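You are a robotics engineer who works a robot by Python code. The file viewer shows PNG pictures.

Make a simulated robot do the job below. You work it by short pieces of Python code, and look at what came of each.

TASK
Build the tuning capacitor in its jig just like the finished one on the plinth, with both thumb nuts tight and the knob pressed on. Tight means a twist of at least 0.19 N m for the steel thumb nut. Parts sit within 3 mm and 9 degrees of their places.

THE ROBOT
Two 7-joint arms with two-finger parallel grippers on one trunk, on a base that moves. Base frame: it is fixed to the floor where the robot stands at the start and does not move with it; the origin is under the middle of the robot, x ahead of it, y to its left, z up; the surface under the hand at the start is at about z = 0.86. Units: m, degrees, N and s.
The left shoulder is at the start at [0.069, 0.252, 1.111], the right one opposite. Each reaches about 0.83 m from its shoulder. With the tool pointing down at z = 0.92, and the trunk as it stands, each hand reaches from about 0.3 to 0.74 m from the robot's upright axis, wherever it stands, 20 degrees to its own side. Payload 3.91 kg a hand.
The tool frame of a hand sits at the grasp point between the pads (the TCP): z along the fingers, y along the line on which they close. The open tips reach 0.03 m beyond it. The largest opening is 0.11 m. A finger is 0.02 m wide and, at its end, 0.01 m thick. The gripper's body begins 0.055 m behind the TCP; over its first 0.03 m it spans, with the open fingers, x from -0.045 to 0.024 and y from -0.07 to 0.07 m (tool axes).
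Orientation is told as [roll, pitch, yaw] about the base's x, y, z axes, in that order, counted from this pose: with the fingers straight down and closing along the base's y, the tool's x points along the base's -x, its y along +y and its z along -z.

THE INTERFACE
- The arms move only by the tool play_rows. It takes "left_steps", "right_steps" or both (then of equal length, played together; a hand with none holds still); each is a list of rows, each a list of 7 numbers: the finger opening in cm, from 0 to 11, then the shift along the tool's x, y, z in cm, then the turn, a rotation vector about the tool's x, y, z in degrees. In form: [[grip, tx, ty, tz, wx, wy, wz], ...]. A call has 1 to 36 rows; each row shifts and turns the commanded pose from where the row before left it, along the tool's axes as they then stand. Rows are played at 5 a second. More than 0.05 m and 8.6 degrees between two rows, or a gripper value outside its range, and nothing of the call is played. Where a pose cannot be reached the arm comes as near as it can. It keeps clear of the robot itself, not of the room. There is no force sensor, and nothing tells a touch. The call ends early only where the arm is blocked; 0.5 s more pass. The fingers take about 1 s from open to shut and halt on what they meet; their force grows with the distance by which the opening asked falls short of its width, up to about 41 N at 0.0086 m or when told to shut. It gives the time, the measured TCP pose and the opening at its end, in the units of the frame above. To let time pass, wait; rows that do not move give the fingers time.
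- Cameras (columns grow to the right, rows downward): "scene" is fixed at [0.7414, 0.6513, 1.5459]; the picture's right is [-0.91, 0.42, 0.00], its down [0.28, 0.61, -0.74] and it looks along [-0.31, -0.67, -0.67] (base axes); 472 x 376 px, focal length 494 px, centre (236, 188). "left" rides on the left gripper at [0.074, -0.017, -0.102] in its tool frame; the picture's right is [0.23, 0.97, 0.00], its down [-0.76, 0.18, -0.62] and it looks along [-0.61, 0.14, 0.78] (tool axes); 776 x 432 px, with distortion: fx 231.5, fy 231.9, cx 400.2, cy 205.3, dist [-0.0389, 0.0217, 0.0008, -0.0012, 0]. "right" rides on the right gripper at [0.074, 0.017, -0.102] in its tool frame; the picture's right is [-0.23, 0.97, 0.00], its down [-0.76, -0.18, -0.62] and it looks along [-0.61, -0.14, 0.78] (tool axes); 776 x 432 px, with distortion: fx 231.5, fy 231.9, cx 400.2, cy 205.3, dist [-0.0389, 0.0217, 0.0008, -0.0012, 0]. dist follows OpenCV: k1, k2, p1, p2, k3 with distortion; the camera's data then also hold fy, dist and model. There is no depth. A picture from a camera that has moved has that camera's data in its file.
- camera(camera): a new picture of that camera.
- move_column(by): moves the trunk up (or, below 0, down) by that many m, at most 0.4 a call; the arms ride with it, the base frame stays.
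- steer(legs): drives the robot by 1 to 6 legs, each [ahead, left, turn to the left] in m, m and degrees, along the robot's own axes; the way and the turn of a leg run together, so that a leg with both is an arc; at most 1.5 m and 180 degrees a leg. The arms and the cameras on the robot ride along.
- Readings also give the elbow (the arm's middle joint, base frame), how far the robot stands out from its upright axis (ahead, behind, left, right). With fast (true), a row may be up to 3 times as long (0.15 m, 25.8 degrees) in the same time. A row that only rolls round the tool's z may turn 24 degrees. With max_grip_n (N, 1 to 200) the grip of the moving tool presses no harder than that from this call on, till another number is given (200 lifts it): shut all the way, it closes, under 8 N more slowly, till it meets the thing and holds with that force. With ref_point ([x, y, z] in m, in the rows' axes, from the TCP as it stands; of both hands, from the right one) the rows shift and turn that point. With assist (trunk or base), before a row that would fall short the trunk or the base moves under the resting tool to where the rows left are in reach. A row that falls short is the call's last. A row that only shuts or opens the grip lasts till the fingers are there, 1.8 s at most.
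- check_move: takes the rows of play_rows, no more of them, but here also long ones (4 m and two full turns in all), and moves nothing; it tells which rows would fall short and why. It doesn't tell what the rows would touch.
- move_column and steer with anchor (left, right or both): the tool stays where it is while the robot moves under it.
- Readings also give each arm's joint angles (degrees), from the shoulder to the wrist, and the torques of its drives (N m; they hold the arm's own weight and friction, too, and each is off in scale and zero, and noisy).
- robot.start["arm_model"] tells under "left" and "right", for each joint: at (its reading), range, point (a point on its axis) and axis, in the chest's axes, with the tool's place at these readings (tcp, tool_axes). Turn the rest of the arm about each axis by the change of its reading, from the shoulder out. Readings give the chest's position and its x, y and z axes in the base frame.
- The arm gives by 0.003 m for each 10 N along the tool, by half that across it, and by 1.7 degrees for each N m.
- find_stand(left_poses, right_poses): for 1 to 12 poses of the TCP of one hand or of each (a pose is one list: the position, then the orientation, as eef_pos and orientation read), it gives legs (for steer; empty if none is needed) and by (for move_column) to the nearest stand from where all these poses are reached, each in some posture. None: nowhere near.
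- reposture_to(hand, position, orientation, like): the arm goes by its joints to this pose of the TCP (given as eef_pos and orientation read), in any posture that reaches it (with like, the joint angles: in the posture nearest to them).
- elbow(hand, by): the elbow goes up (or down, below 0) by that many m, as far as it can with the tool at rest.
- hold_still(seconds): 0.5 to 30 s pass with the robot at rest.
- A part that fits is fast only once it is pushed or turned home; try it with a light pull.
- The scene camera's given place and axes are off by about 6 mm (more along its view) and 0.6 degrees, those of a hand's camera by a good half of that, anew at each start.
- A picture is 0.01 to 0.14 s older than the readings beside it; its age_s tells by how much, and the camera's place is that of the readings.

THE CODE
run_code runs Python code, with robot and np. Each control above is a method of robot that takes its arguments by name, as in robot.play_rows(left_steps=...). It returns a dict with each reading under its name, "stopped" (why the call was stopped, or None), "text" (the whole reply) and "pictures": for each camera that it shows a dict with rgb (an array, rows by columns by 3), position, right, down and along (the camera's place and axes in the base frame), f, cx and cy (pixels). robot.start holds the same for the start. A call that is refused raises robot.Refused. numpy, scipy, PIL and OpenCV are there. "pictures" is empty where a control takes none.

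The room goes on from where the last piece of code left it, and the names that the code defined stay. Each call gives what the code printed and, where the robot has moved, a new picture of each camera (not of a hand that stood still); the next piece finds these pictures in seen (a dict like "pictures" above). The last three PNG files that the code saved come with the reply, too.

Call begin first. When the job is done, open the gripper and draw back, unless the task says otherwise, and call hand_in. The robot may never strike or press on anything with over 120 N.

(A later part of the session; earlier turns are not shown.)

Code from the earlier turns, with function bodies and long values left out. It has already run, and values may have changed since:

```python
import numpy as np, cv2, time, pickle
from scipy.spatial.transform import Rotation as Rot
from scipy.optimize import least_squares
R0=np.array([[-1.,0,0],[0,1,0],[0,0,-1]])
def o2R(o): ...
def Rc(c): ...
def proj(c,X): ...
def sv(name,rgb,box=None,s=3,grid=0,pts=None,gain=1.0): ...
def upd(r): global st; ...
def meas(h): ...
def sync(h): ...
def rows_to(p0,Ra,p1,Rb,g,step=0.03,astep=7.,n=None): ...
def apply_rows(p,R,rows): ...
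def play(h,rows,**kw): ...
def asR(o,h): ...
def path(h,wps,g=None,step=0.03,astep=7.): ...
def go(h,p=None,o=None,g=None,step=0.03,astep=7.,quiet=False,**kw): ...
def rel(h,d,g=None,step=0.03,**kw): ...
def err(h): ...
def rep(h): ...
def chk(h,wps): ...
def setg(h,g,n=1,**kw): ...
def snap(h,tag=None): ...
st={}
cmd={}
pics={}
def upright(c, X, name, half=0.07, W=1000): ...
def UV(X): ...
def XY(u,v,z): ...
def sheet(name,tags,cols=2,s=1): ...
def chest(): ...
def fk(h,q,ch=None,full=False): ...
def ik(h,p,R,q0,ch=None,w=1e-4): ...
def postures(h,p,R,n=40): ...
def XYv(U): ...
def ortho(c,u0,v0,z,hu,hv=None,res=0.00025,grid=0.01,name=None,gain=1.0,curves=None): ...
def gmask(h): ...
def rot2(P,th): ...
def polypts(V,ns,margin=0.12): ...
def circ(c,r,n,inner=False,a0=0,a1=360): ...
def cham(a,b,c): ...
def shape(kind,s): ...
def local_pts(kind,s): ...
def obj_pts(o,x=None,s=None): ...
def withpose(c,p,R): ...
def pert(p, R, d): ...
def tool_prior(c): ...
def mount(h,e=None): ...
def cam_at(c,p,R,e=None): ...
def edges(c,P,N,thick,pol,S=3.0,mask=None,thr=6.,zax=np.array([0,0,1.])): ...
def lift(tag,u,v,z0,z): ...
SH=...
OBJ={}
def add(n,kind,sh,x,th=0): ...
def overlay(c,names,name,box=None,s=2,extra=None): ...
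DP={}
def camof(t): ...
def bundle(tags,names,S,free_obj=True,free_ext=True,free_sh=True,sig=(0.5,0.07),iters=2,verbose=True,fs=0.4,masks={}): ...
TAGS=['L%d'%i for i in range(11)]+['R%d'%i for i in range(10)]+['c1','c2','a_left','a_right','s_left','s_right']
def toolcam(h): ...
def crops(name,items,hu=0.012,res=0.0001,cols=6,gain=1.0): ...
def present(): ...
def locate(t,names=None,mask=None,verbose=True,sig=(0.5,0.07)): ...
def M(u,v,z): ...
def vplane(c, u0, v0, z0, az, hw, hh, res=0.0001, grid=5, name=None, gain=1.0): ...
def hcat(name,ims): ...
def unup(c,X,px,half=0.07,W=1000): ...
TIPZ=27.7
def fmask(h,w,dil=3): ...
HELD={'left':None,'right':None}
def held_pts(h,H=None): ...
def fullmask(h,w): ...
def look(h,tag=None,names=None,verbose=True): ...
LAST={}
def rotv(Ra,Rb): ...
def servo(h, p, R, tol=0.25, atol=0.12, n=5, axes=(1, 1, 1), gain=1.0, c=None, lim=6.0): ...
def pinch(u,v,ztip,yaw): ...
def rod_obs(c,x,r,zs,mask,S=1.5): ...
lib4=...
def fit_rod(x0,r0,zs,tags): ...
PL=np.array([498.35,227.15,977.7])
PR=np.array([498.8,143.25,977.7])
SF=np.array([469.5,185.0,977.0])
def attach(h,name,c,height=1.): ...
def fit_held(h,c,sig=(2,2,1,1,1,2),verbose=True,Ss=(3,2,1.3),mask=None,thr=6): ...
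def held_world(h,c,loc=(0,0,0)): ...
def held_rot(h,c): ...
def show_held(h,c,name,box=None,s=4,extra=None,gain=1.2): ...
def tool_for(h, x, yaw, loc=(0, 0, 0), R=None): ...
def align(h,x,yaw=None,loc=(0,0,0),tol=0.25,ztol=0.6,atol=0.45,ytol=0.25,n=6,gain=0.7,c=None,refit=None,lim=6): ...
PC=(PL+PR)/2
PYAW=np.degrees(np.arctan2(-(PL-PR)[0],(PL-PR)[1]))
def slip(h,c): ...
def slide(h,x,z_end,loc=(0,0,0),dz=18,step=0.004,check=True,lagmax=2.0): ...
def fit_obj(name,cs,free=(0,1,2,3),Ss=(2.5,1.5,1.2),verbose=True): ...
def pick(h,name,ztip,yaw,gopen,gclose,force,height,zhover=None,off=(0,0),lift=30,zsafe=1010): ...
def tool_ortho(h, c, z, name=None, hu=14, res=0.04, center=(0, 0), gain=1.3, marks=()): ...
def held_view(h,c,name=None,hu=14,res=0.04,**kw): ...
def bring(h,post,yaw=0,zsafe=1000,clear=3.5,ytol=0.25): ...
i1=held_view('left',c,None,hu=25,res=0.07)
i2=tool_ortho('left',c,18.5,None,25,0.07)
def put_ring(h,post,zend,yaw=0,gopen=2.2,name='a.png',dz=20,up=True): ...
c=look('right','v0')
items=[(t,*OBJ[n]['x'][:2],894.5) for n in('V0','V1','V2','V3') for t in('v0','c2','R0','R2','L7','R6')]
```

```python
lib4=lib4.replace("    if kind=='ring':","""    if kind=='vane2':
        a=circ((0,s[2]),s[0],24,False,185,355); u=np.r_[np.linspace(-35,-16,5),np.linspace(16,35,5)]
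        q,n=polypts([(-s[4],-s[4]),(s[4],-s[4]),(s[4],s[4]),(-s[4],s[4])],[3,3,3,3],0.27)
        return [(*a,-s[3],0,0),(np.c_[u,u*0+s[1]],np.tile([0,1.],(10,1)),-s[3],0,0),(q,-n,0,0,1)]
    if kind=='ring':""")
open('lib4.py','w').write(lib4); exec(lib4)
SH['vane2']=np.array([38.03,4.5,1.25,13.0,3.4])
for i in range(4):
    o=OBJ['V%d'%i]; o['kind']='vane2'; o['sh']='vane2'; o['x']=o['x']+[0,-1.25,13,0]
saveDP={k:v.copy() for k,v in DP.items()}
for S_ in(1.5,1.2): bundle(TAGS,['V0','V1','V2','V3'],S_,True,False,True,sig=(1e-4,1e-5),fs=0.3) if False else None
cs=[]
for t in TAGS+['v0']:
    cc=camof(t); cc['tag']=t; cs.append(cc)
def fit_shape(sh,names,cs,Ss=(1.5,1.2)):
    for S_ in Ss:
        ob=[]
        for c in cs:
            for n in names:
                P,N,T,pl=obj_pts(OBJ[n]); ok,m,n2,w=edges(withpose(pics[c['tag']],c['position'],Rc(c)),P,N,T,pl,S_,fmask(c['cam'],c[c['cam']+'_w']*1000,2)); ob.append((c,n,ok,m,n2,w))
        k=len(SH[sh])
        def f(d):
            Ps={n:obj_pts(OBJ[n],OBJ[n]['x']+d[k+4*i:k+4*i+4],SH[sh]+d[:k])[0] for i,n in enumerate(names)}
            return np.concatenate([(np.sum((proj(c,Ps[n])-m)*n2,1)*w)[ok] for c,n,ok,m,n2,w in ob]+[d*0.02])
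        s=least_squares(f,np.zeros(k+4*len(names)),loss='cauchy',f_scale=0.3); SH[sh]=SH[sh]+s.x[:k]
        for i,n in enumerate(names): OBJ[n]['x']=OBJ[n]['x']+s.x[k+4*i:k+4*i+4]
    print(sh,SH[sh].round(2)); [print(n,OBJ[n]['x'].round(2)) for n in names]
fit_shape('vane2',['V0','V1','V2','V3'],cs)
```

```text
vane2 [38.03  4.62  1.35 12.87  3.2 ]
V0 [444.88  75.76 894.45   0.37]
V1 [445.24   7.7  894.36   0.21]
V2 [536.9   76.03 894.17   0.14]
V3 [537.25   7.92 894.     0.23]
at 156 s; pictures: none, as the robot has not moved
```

```python
c=pick('right','V0',885.5,0.35,2.9,0.9,15,13.6,zhover=903,off=(-1.5,0),lift=25)
HELD['right']['h']=13.6
show_held('right',c,'a.png')
i0=held_view('right',c,None,hu=14,res=0.04)
fit_held('right',c,(1,1,0.2,0.5,0.5,1),Ss=(2,1.3))
i1=held_view('right',c,None,hu=14,res=0.04); hcat('b.png',[i0,i1]); print(held_rot('right',c))
```

```text
align p111 err [ 1.15 -0.18 -1.28] ang [-0.06 -0.03  0.15]
  align p112 err [ 0.25 -0.11  0.04] ang [-0.05  0.02  0.21]
  align p113 err [-0.15 -0.86  1.11] ang [-0.06  0.07  0.19]
  align p114 err [-0.75  0.13 -0.14] ang [-0.11  0.04  0.18]
  align p115 err [ 0.25  0.05 -0.12] ang [-0.12  0.09  0.19]
right t=162.5 [ 0.4438 -0.0728  0.9145] [0.3, -0.1, -19.0] w 0.018 err mm [0.2 1.3 1.5] deg [ 0.3 -0.2 -0.3]
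p116 tool UV [443.26  75.35 913.23] o [  0.22  -0.04 -18.83] true-cmd [-0.3   0.98  0.22] dp [-0.65 -0.52 -0.12  0.01  0.09  0.09] sd [0.07 0.1  0.05]
attached [-1.61  0.34 18.78]
p117 tool UV [443.41  74.91 937.3 ] o [  0.07   0.02 -18.87] true-cmd [-0.15  0.54 -0.71] dp [ 0.11  0.24  0.18 -0.09  0.14  0.06] sd [0.07 0.12 0.06]
held t [-1.96 -0.42 18.65] d [-0.35 -0.76 -0.13  0.81 -0.04  1.32] n 31 med 0.19 sd [0.13 0.23 0.19 0.46 0.44 0.37]
[-0.9578  0.0228 -0.9922]
at 164 s; pictures: scene, right, a.png, b.png
```

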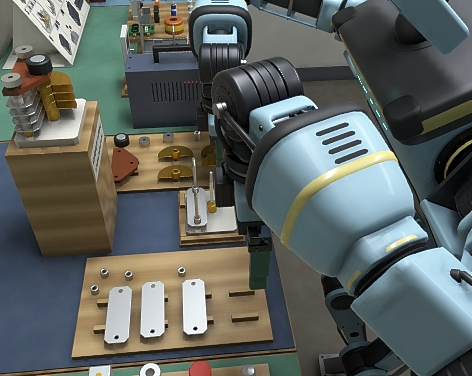

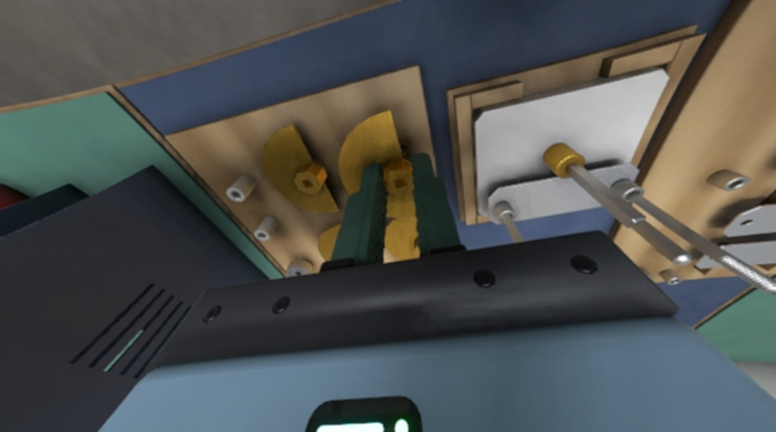

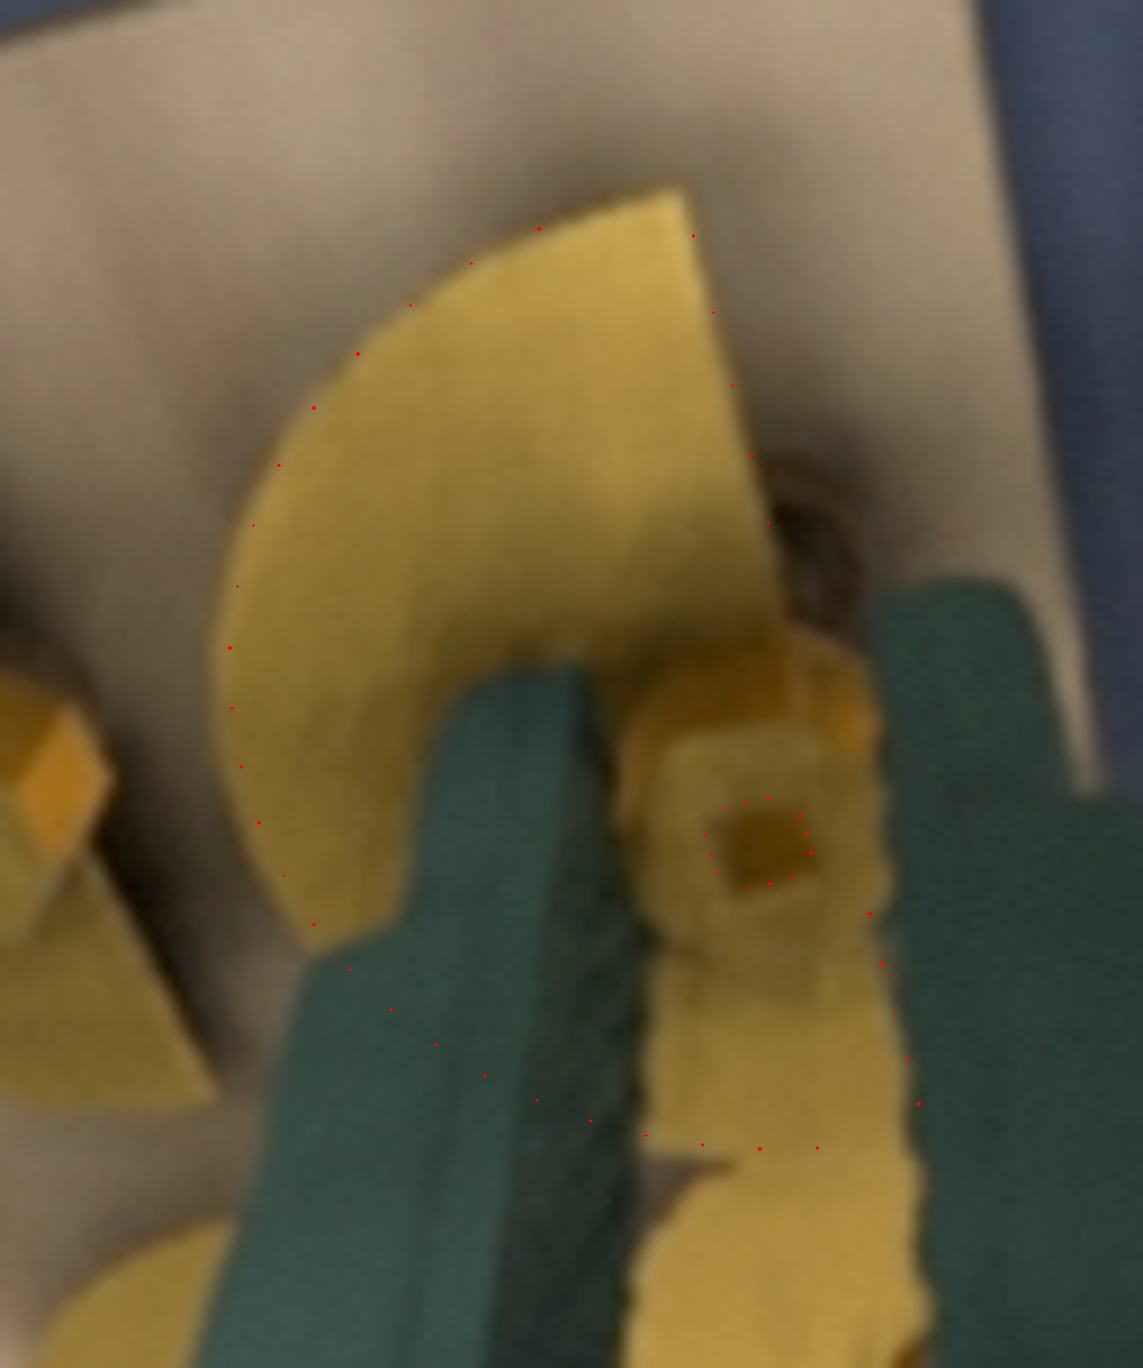

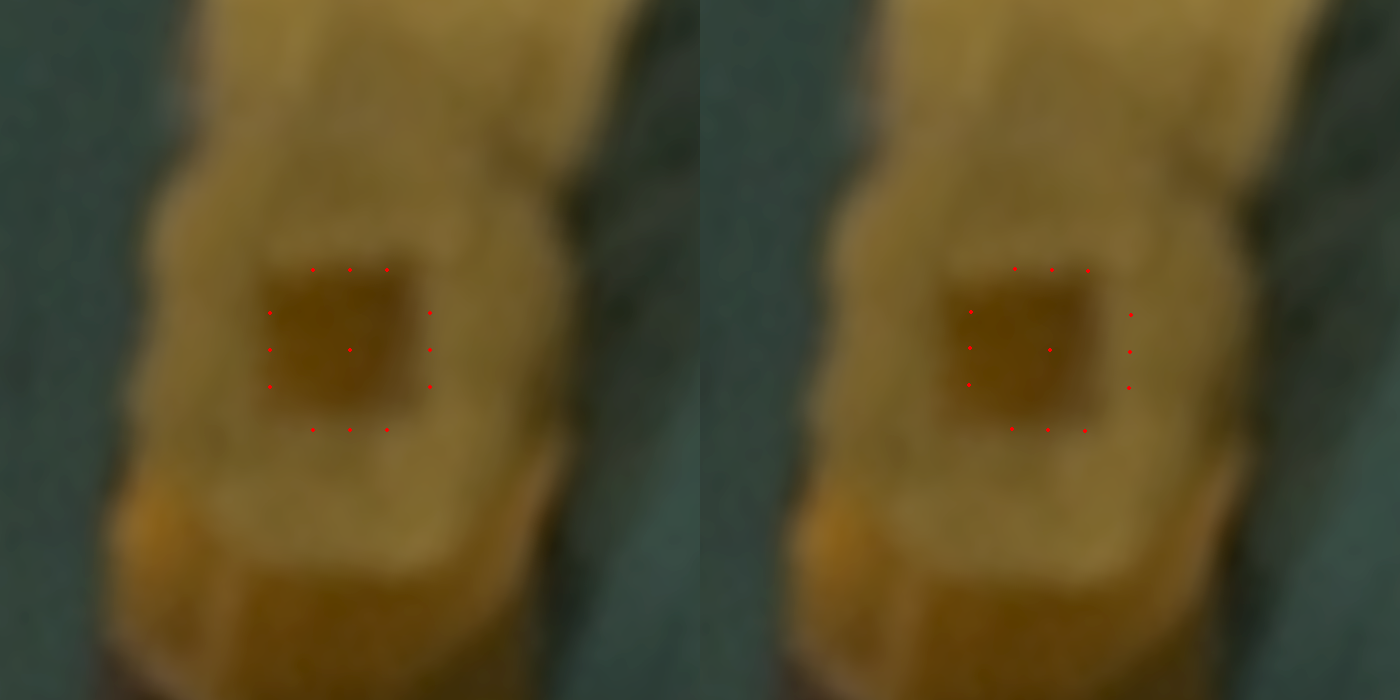

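```python
SH['vane3']=np.array([38.0,3.3,0,12.6,3.25])
OBJ['V0']['gone']=False; attach('right','V0',camof('p116'),13.6)
H=HELD['right']; H['sh']='vane3'; H['t'][:2]=[-2.0,0.72]; H['R']=R0.copy()
def fitv(h,c):
    fit_held(h,c,(1,0.2,0.5,0.3,1.0,0.7),Ss=(2,1.3,1.3)); print('rot in tool',rotv(HELD[h]['R'],R0).round(2))
fitv('right',c)
show_held('right',c,'a.png'); held_view('right',c,'b.png',hu=14,res=0.04)
```

```text
held t [-1.84  0.73 18.36] d [ 0.16  0.01 -0.42  0.22 -0.15  1.12] n 32 med 0.12 sd [0.15 0.13 0.34 0.27 0.51 0.27]
rot in tool [ 0.22 -0.15  1.12]
at 164 s; pictures: a.png, b.png
```

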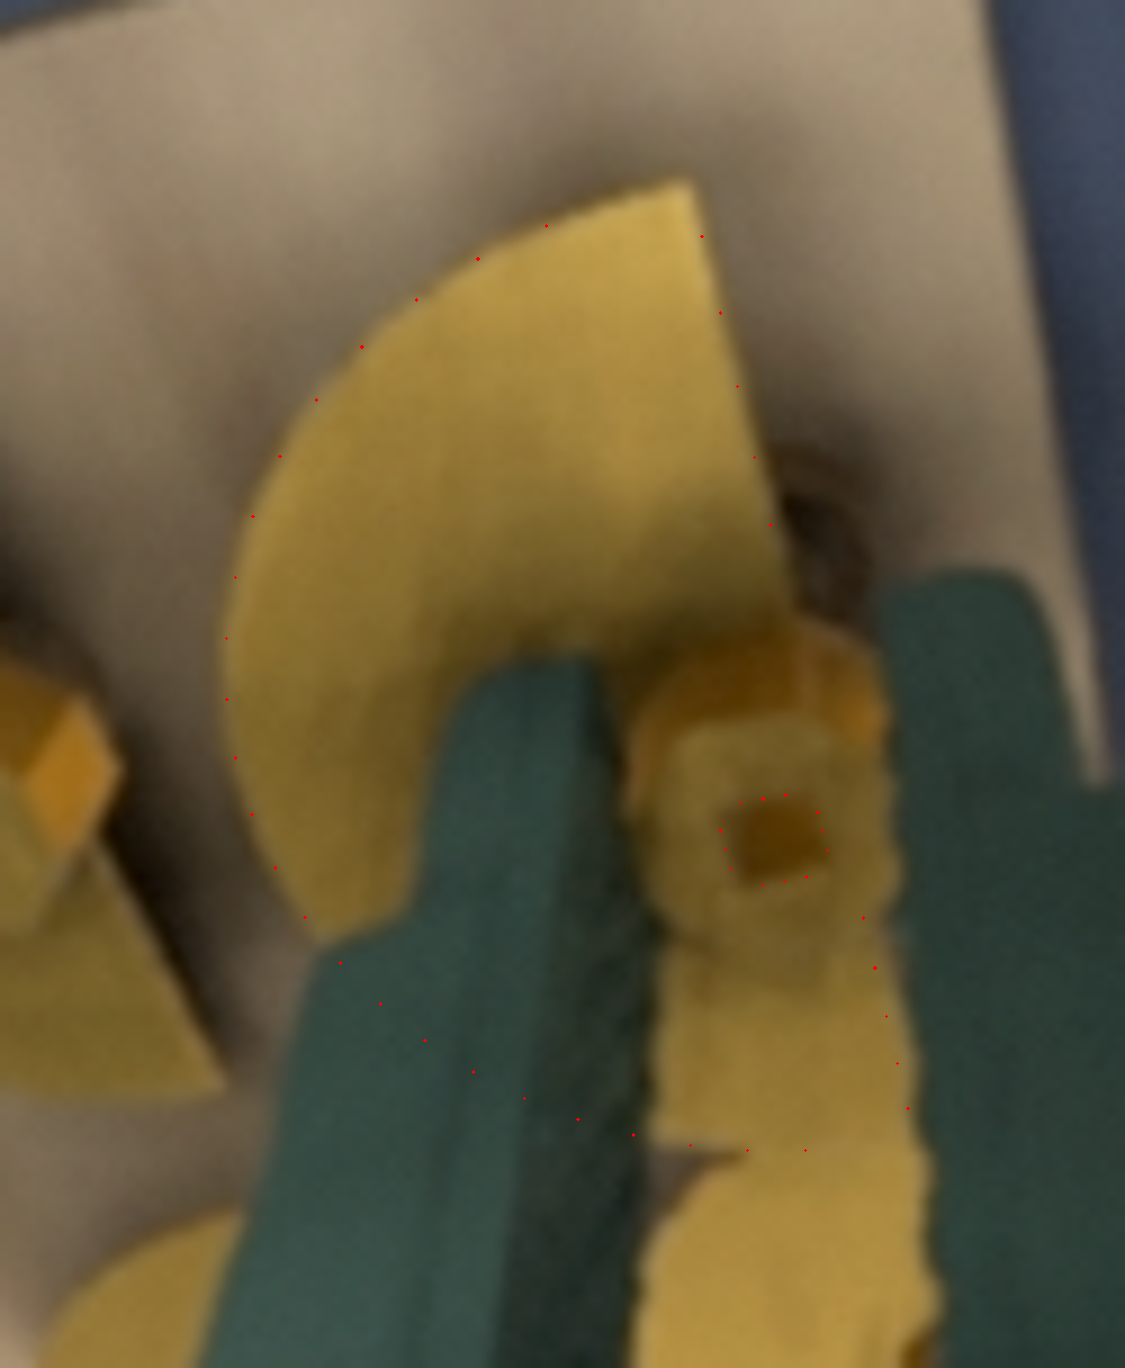

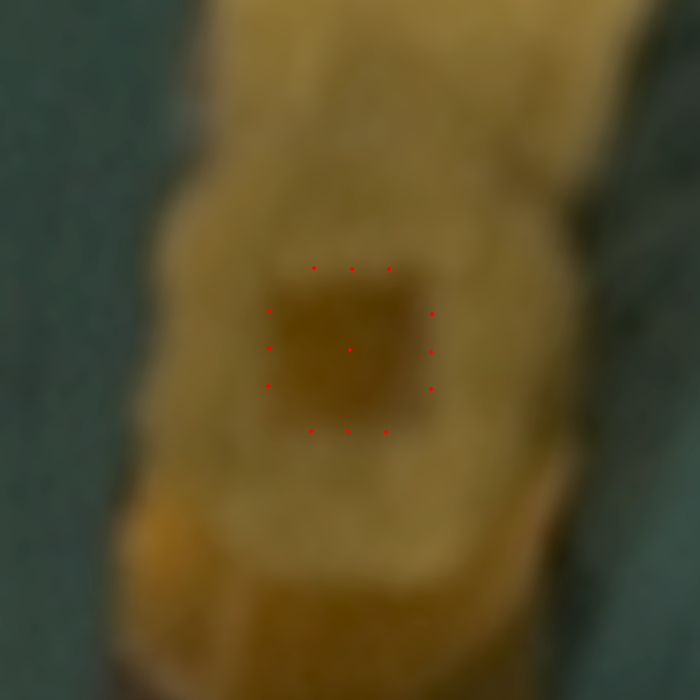

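```python
HELD['right']['R']=Rot.from_euler('z',0.4,degrees=True).as_matrix()@R0
c=bring('right',SF,0.3,ytol=0.5)
loc=(0,0,-13.6)
i0=held_view('right',c,None,hu=25,res=0.07)
z0=held_world('right',c,loc)[2]
rel('right',[0,0,-0.007],step=0.002)
c=look('right'); print(held_world('right',c,loc)-SF,'lag',held_world('right',c,loc)[2]-z0+7,slip('right',c).round(1))
i1=held_view('right',c,None,hu=25,res=0.07); hcat('a.png',[i0,i1])
```

```text
align p118 err [-1.23 -1.16 -1.07] ang [ 0.36 -0.09  0.12]
  align p119 err [-1.03 -0.36 -1.04] ang [ 0.36 -0.06  0.11]
  align p120 err [ 0.16 -0.4  -0.65] ang [ 0.36 -0.03  0.12]
  align p121 err [ 0.01 -0.4   0.49] ang [ 0.35 -0.08  0.12]
  align p122 err [ 0.06 -0.39  0.51] ang [ 0.35 -0.07  0.12]
  align p123 err [ 0.21  0.62 -0.34] ang [ 0.37 -0.04  0.13]
  align p124 err [ 0.22  0.57 -0.4 ] ang [ 0.36 -0.06  0.11]
right t=170.9 [0.5025 0.0214 1.0047] [-0.3, -0.1, -18.6] w 0.018 err mm [ 2.   0.4 -0.3] deg [-0.3  0.  -0.3]
p125 tool UV [ 467.86  184.15 1004.25] o [ -0.33  -0.06 -18.42] true-cmd [ 1.46  1.36 -0.74] dp [ 0.19  0.18 -0.24 -0.03  0.02  0.07] sd [0.09 0.09 0.05]
[ 0.232  -0.2892 -4.7059] lag -0.10233766629448837 [-0.3  0.   0.4  1.4  0.6  1.1]
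at 171 s; pictures: scene, right, a.png
```

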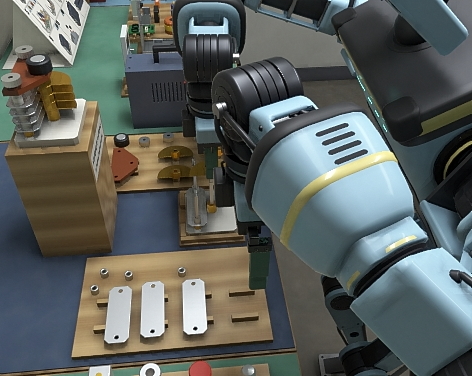

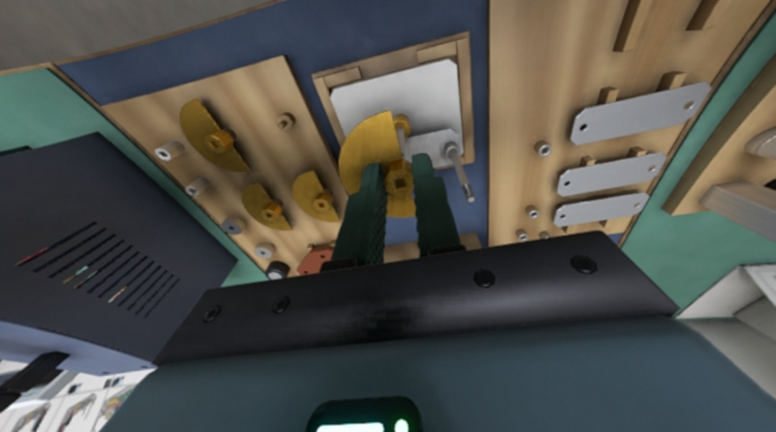

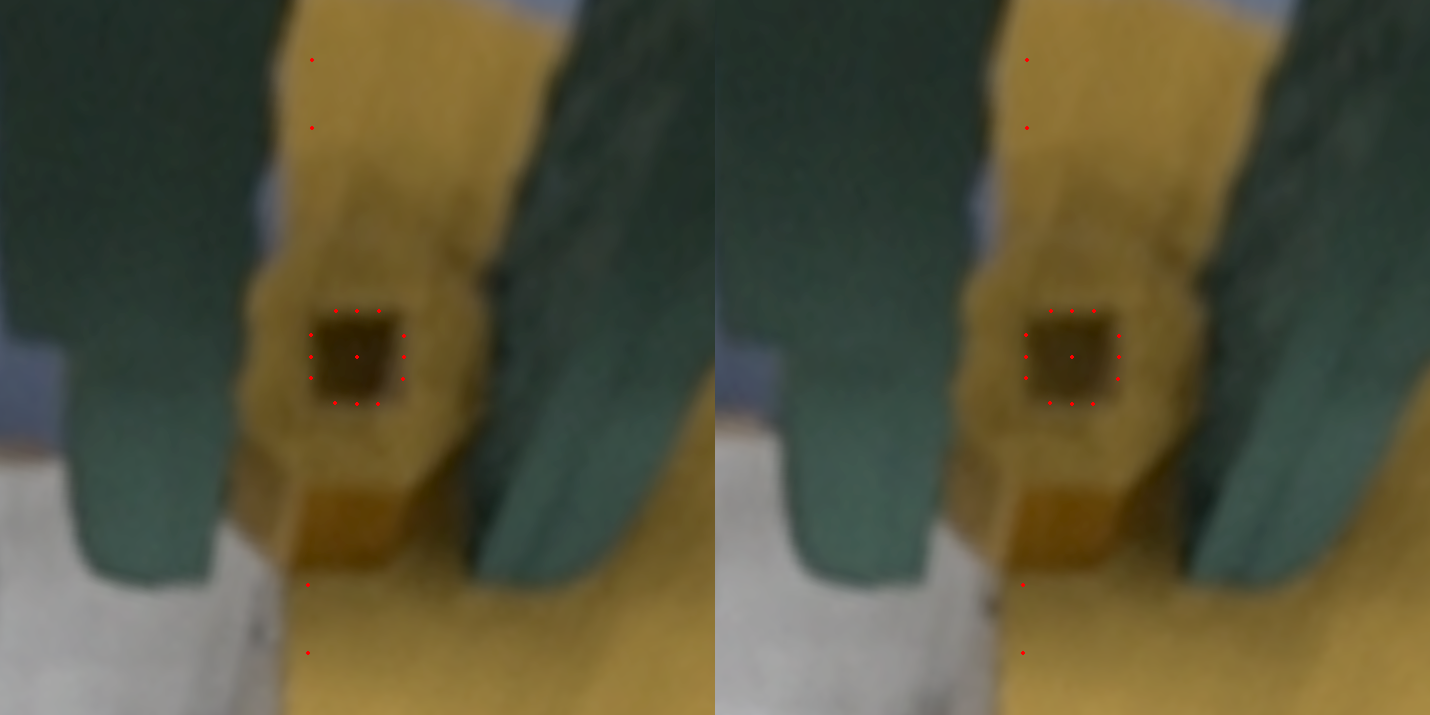

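```python
SH['vane3'][1]=3.7
HELD['right']['R']=R0.copy()
c=slide('right',SF,957,loc=loc,dz=16)
assert not c.get('blocked')
c=slide('right',SF,950,loc=loc,dz=8,step=0.002,lagmax=1.6)
assert not c.get('blocked')
c=slide('right',SF,902.5,loc=loc,dz=17)
show_held('right',c,'a.png',box=(300,80,520,260),s=6)
```

```text
slide p126 xy err [0.29 0.17] z 957.3 lag 0.3 true-cmd [ 1.   1.4 -0.4] slip [-0.1  0.2 -0.2  1.4  1.   0.5]
  slide p127 xy err [0.27 0.11] z 950.2 lag 0.2 true-cmd [ 1.   1.3 -0.2] slip [-0.1  0.  -0.8  0.4  1.3  0.6]
  slide p128 xy err [0.37 0.43] z 932.7 lag -0.5 true-cmd [ 0.7  0.9 -0.7] slip [-0.1  0.2  1.4  2.4 -0.5  0.4]
  slide p129 xy err [0.23 0.44] z 916.8 lag 1.2 true-cmd [0.7 0.7 0.4] slip [-0.  -0.  -0.6 -0.3  0.3  0.2]
  slide p130 xy err [0.4  0.47] z 901.6 lag -0.9 true-cmd [ 0.3  0.5 -0.5] slip [-0.3 -0.3  0.1  0.1  0.5  0.9]
at 177 s; pictures: scene, right, a.png
```

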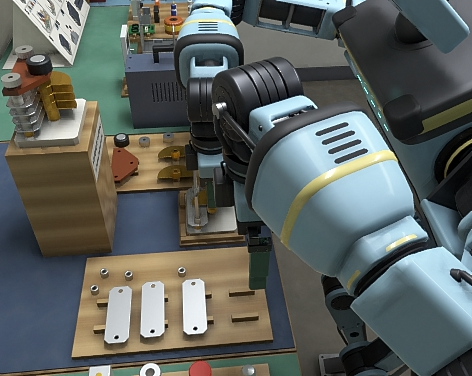

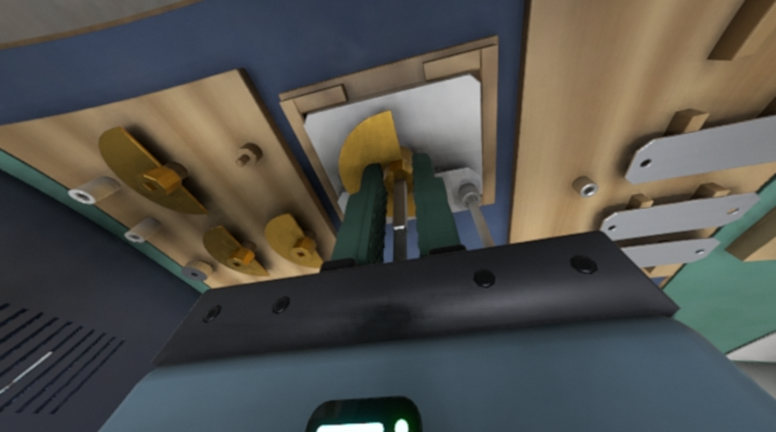

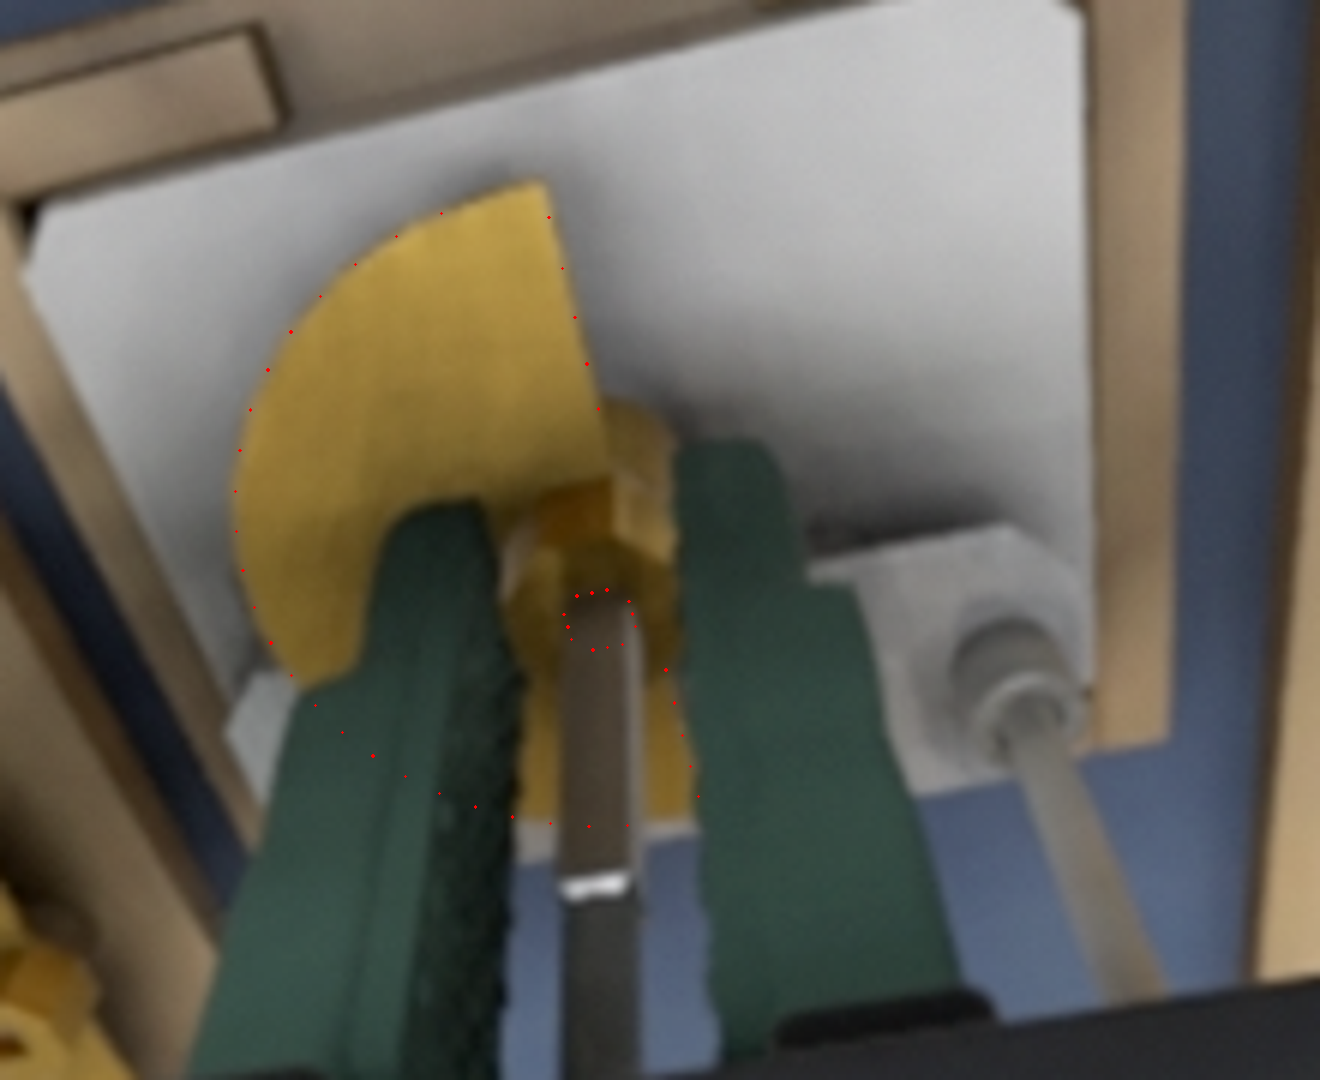

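```python
setg('right',2.8); HELD['right']=None
rel('right',M(0,0,1012+TIPZ-UV(cmd['right'][0])[2]*1000),step=0.015)
c1=look('right')
def sideview(name='a.png',back=True):
    go('right',M(420,185,1040),[0,-40,-19],g=11,quiet=True)
    go('right',M(415,185,985),[0,-48,-19],quiet=True)
    c=look('right')
    hcat(name,[vplane(c,*PL[:2],935,None,16,55),vplane(c,*SF[:2],935,None,42,55),vplane(c,*PR[:2],935,None,16,55)])
    if back:
        go('right',M(420,185,1040),[0,-40,-19],quiet=True)
        go('right',M(400,-50,1100),-19,quiet=True)
    return c
c2=sideview()
OBJ['B1']=dict(kind='vane2',sh='vane3',x=np.array([SF[0],SF[1],914.5,0.3]),gone=True)
fit_obj('B1',[c1,c2]); fit_obj('A1',[c1,c2])
overlay(c1,['B1','A1'],'b.png',(290,30,500,190),6)
```

```text
right t=177.5 [0.5005 0.0225 0.9335] [-0.3, -0.2, -18.5] w 0.0276 err mm [-0.7  1.  -0.5] deg [-0.3 -0.1 -0.2]
right t=179.7 [0.5013 0.0225 1.0411] [-0.2, -0.1, -18.5] w 0.0276 err mm [0.1 1.  1.4] deg [-0.2 -0.  -0.2]
p131 tool UV [ 465.92  184.65 1040.19] o [ -0.36  -0.14 -18.47] true-cmd [-0.94  1.13  0.49] dp [-0.55  0.1  -1.   -0.13 -0.   -0.05] sd [0.11 0.1  0.06]
p132 tool UV [414.82 186.96 984.54] o [ -0.25 -48.18 -18.77] true-cmd [-0.18  1.96 -0.46] dp [ 1.33  0.11 -0.04 -0.19  0.1   0.06] sd [0.11 0.09 0.07]
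B1 fit [469.34 184.34 914.39  -0.44] moved [-0.16 -0.66 -0.11 -0.74] n 79 med 0.15
A1 fit [497.9  184.16 895.68   0.8 ] moved [-0.49 -0.45  0.2   0.49] n 63 med 0.11
at 185 s; pictures: scene, right, a.png, b.png
```

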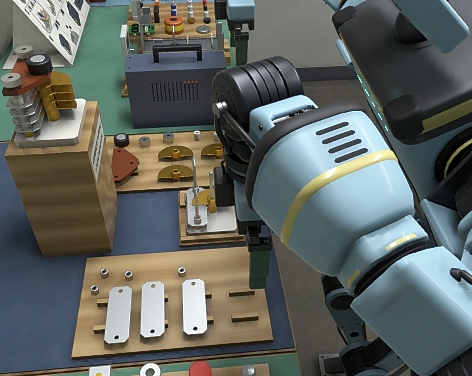

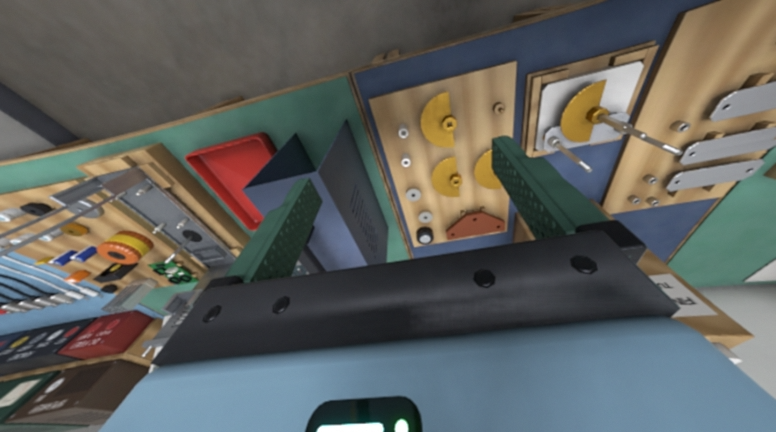

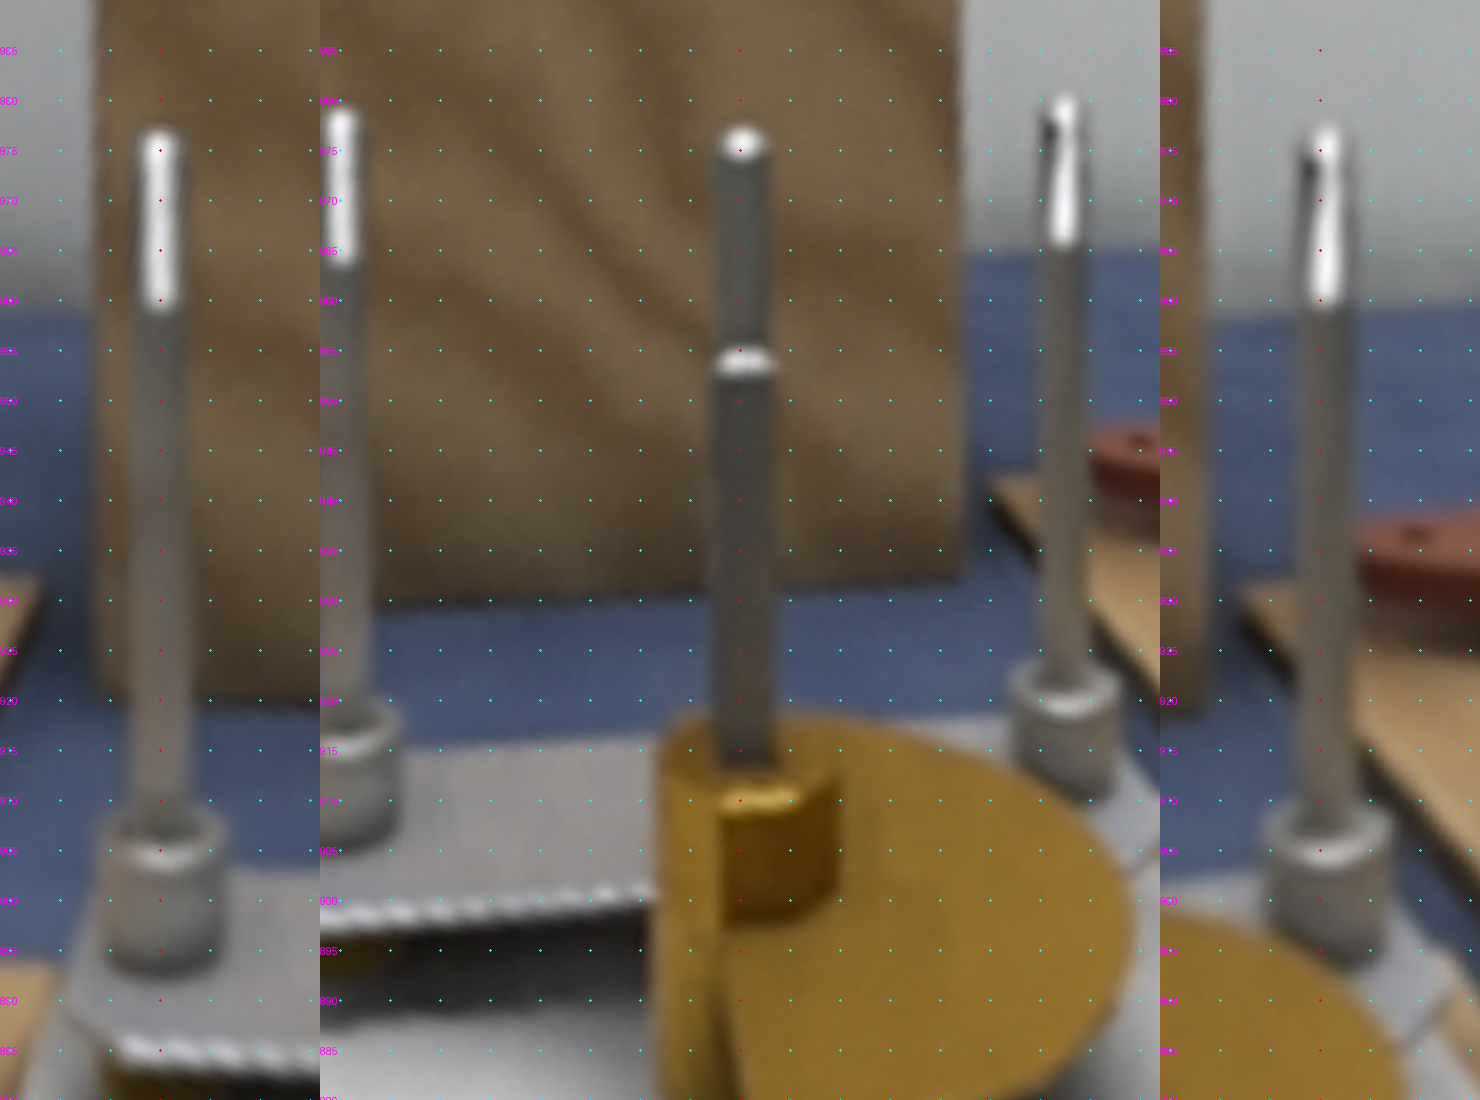

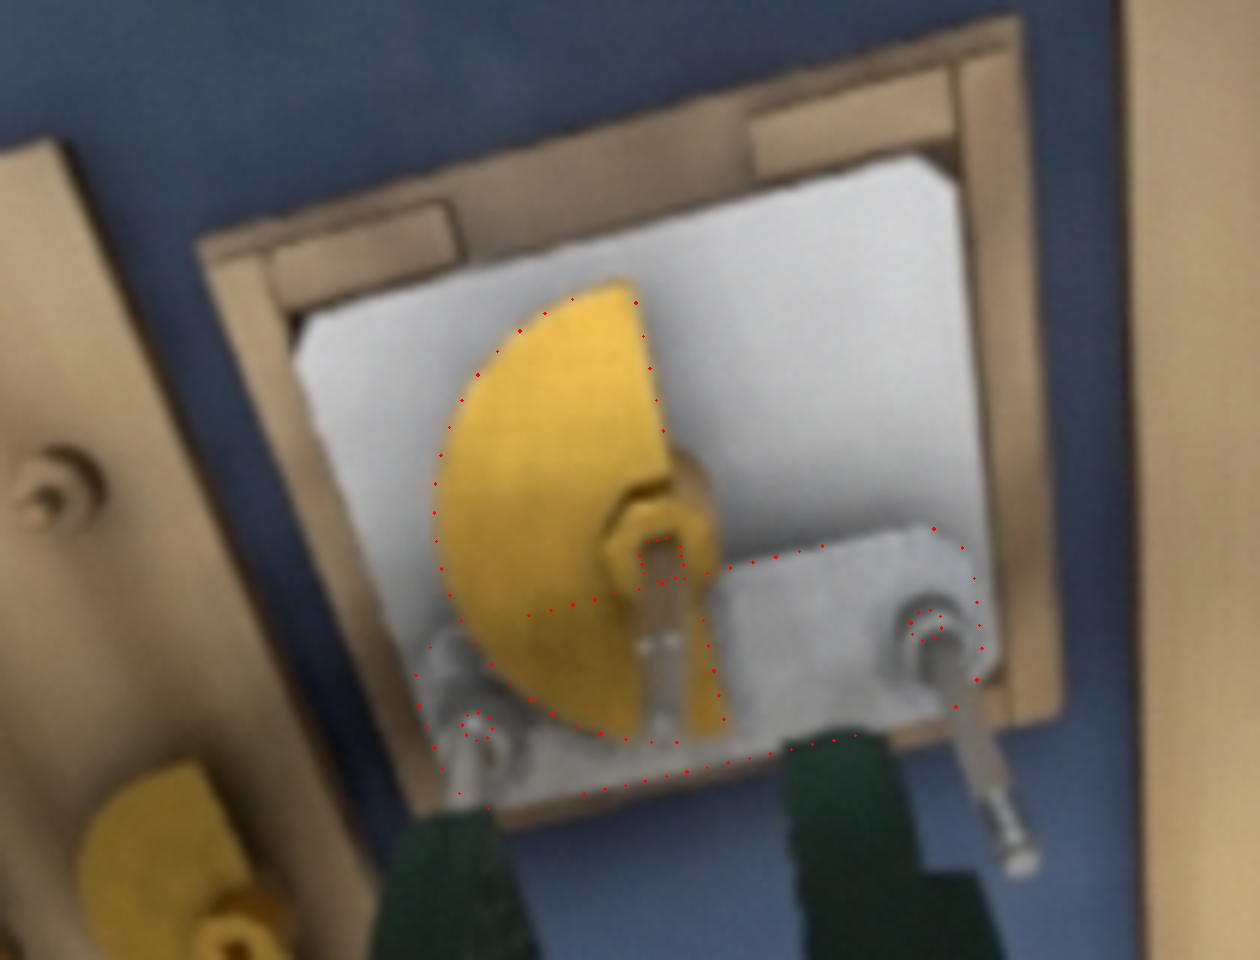

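```python
def plate_pick(name):
    x=OBJ[name]['x']
    c=pick('left',name,877.2,x[3],11,9.0,20,1.2,zhover=892)
    fit_held('left',c,(1,1,0.1,0.05,0.05,1)); return c
def plate_enter(name='a.png'):
    h='left'; cur=held_world(h,LAST[h])
    p,R=tool_for(h,[cur[0],cur[1],1005],PYAW); go(h,p,R,quiet=True)
    p,R=tool_for(h,[PC[0],PC[1],1005],PYAW); go(h,p,R,quiet=True)
    p,R=tool_for(h,[PC[0],PC[1],983],PYAW); go(h,p,R,step=0.008,quiet=True)
    c=look(h,verbose=False); fit_held(h,c,(1,1,0.1,0.05,0.05,1))
    c=align(h,[PC[0],PC[1],980.8],PYAW,c=c,tol=0.3)
    print(held_world(h,c,(0,42,0))-PL,held_world(h,c,(0,-42,0))-PR); z0=held_world(h,c)[2]
    rel(h,[0,0,-0.0075],step=0.002,quiet=True)
    c=look(h,verbose=False); lag=held_world(h,c)[2]-z0+7.5; s=slip(h,c); print('entered',(held_world(h,c)-PC).round(2),'lag %.1f'%lag,'slip',s.round(1))
    show_held(h,c,name,extra=[PL,PR,SF])
    if lag>1.6 or np.abs(s[:3]).max()>1.2: raise RuntimeError('check entry')
    return c
def plate_down(ztop,name='b.png'):
    c=slide('left',PC,ztop+0.6)
    show_held('left',c,name,box=(250,60,560,260),s=4.5)
    if c.get('blocked'): raise RuntimeError('blocked')
    setg('left',11); HELD['left']=None
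    rel('left',M(0,0,1012+TIPZ-UV(cmd['left'][0])[2]*1000),step=0.015)
    return look('left')
c=plate_pick('P1'); c=plate_enter()
```

```text
align p133 err [ 0.87 -1.75  2.32] ang [-0.04 -0.09 -0.1 ]
  align p134 err [-0.07 -0.41  0.19] ang [-0.   -0.12 -0.12]
  align p135 err [0.05 0.39 0.29] ang [-0.01 -0.1  -0.12]
left t=190.8 [0.6108 0.2081 0.9061] [0.0, 0.1, -18.6] w 0.1015 err mm [-0.7  1.4 -0.6] deg [0.  0.1 0.1]
p136 tool UV [510.39 395.28 905.57] o [  0.02   0.13 -18.59] true-cmd [-0.48  0.77 -1.09] dp [ 0.38 -0.92 -1.19  0.01 -0.04  0.  ] sd [0.16 0.11 0.1 ]
attached [ 0.07  1.2  22.8 ]
p137 tool UV [510.97 396.   936.41] o [  0.03   0.14 -18.58] true-cmd [ 0.09  1.5  -0.25] dp [-0.47  0.36 -1.13  0.05 -0.   -0.03] sd [0.17 0.12 0.11]
held t [-0.16  0.94 22.69] d [-0.23 -0.26 -0.1  -0.   -0.03 -0.03] n 45 med 0.24 sd [0.06 0.13 0.09 0.05 0.05 0.14]
held t [-0.24  1.06 22.65] d [-0.08  0.12 -0.04  0.   -0.01 -0.  ] n 45 med 0.14 sd [0.06 0.15 0.09 0.05 0.05 0.13]
  align p138 err [-0.83 -1.59 -2.38] ang [ 0.11 -0.06  0.06]
  align p139 err [ 0.37 -0.31 -1.46] ang [ 0.11 -0.    0.07]
  align p140 err [ 0.55  0.81 -0.35] ang [ 0.07 -0.03  0.11]
  align p141 err [ 0.51  0.78 -0.37] ang [ 0.09 -0.02  0.09]
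  align p142 err [ 0.36 -0.37 -0.18] ang [ 0.14 -0.01  0.06]
  align p143 err [-0.79 -0.37  0.87] ang [ 0.11 -0.04  0.08]
  align p144 err [ 0.56  0.72 -0.04] ang [0.1  0.01 0.08]
[-0.4991 -0.6753  3.0739] [-0.6211 -0.7746  3.2114]
entered [-0.37  0.01 -4.34] lag 0.0 slip [ 0.  -0.2  0.  -0.  -0.5 -0.2]
at 201 s; pictures: scene, left, a.png
```

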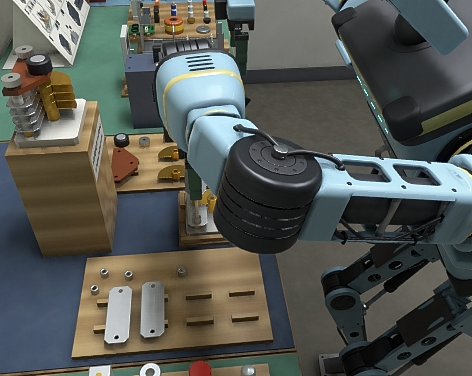

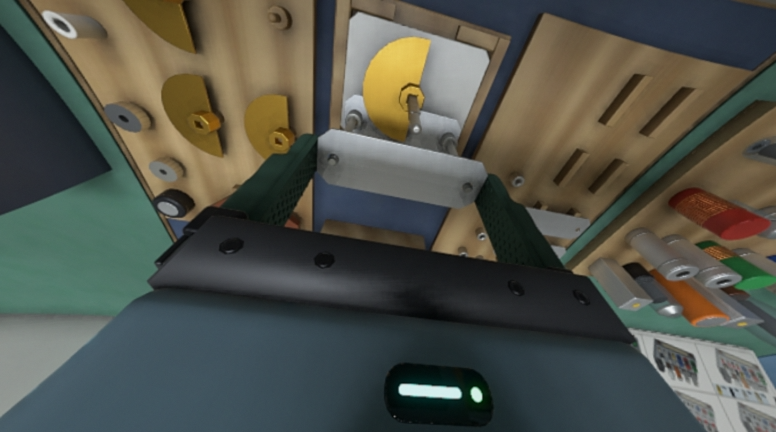

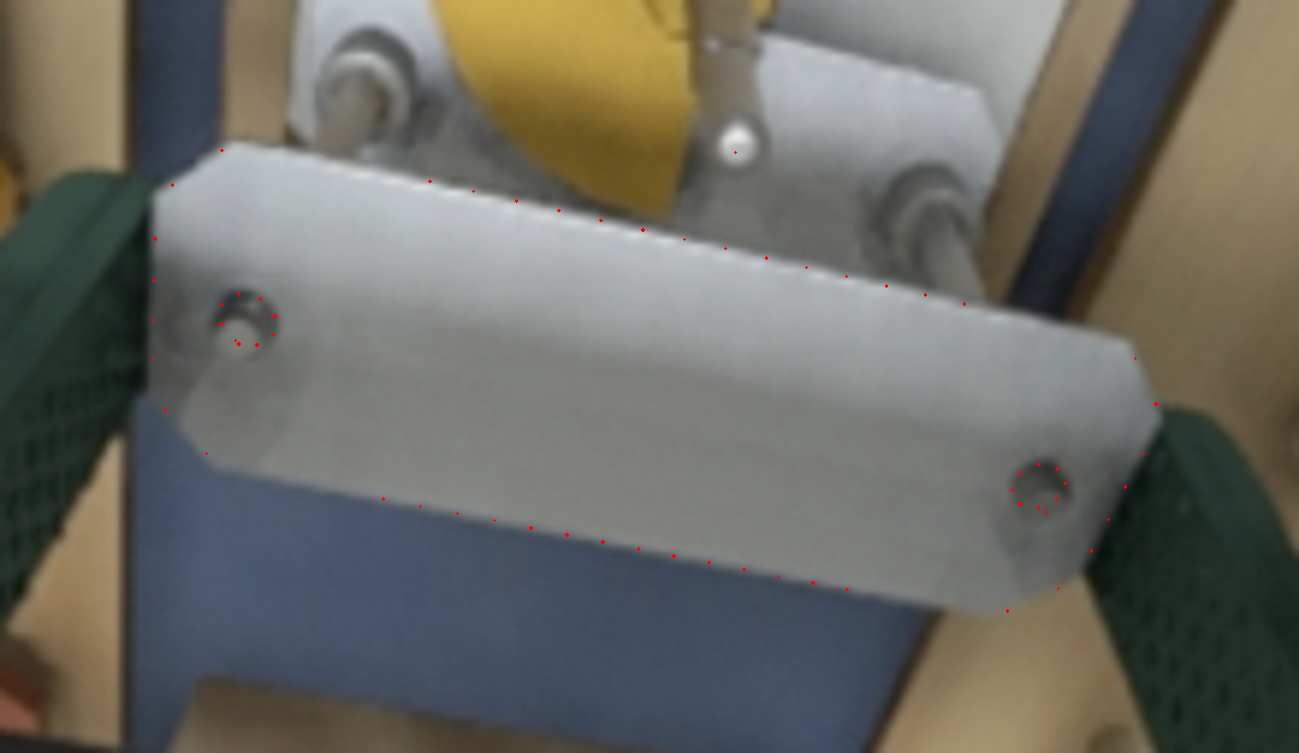

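```python
c=plate_down(909.0,'a.png')
OBJ['A2']=dict(kind='plate',sh='plate',x=np.array([PC[0],PC[1],909,PYAW]),gone=True); fit_obj('A2',[c])
hcat('b.png',[ortho(camof(t),0.66,0.28,0.860,0.06,0.06,res=0.00024) for t in('L2','L4','R7')])
r=chk('left',[(M(600,340,1030),[0,0,-60]),(M(620,325,1000),[0,12,-109]),(M(617,325,903),[0,12,-109])])
r=chk('left',[(M(600,340,1030),[0,0,-60]),(M(620,325,1000),[0,-12,-109]),(M(617,325,903),[0,-12,-109]),(M(658,317,903),[0,-12,-109])])
print(UV(o2R([0,-12,-109]).T)); print(st['text'])
```

```text
slide p146 xy err [-0.31  0.04] z 955.2 lag -0.2 true-cmd [-0.1  0.6  0.4] slip [ 0.  -0.1  0.   0.1 -0.6 -0.1]
  slide p147 xy err [-0.45 -0.42] z 937.3 lag 0.1 true-cmd [0.3 1.1 0.5] slip [-0.3  0.2  0.8 -0.4 -1.6 -0.4]
  slide p148 xy err [-0.14  0.65] z 919.3 lag -0.1 true-cmd [0.2 0.2 0.4] slip [-0.1 -0.1  0.3 -0.5 -1.3 -0.4]
  slide p149 xy err [-0.34  0.77] z 910.1 lag 0.5 true-cmd [ 0.5 -0.3  1. ] slip [-0.3 -0.1  0.6 -0.8 -1.3 -0.7]
left t=206.1 [0.5308 0.0106 0.9326] [0.0, 0.1, -18.6] w 0.11 err mm [-0.2 -0.8  0.8] deg [-0.  -0.1 -0. ]
left t=208.1 [0.532  0.0111 1.0421] [0.0, 0.1, -18.6] w 0.11 err mm [ 1.  -0.3  2.4] deg [-0.  -0.1 -0. ]
p150 tool UV [ 498.74  184.48 1040.55] o [ -0.04   0.07 -18.66] true-cmd [0.4  0.84 0.85] dp [-0.14  0.24 -0.55 -0.05  0.06 -0.04] sd [0.12 0.1  0.07]
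A2 fit [498.89 184.4  908.17   0.23] moved [ 0.31 -0.8  -0.83 -0.07] n 57 med 0.09
every row is in reach
every row is in reach
[[ 0.      0.9781 -0.2079]
 [ 1.      0.     -0.    ]
 [ 0.     -0.2079 -0.9781]]
taken
at 208 s; pictures: scene, left, a.png, b.png
```

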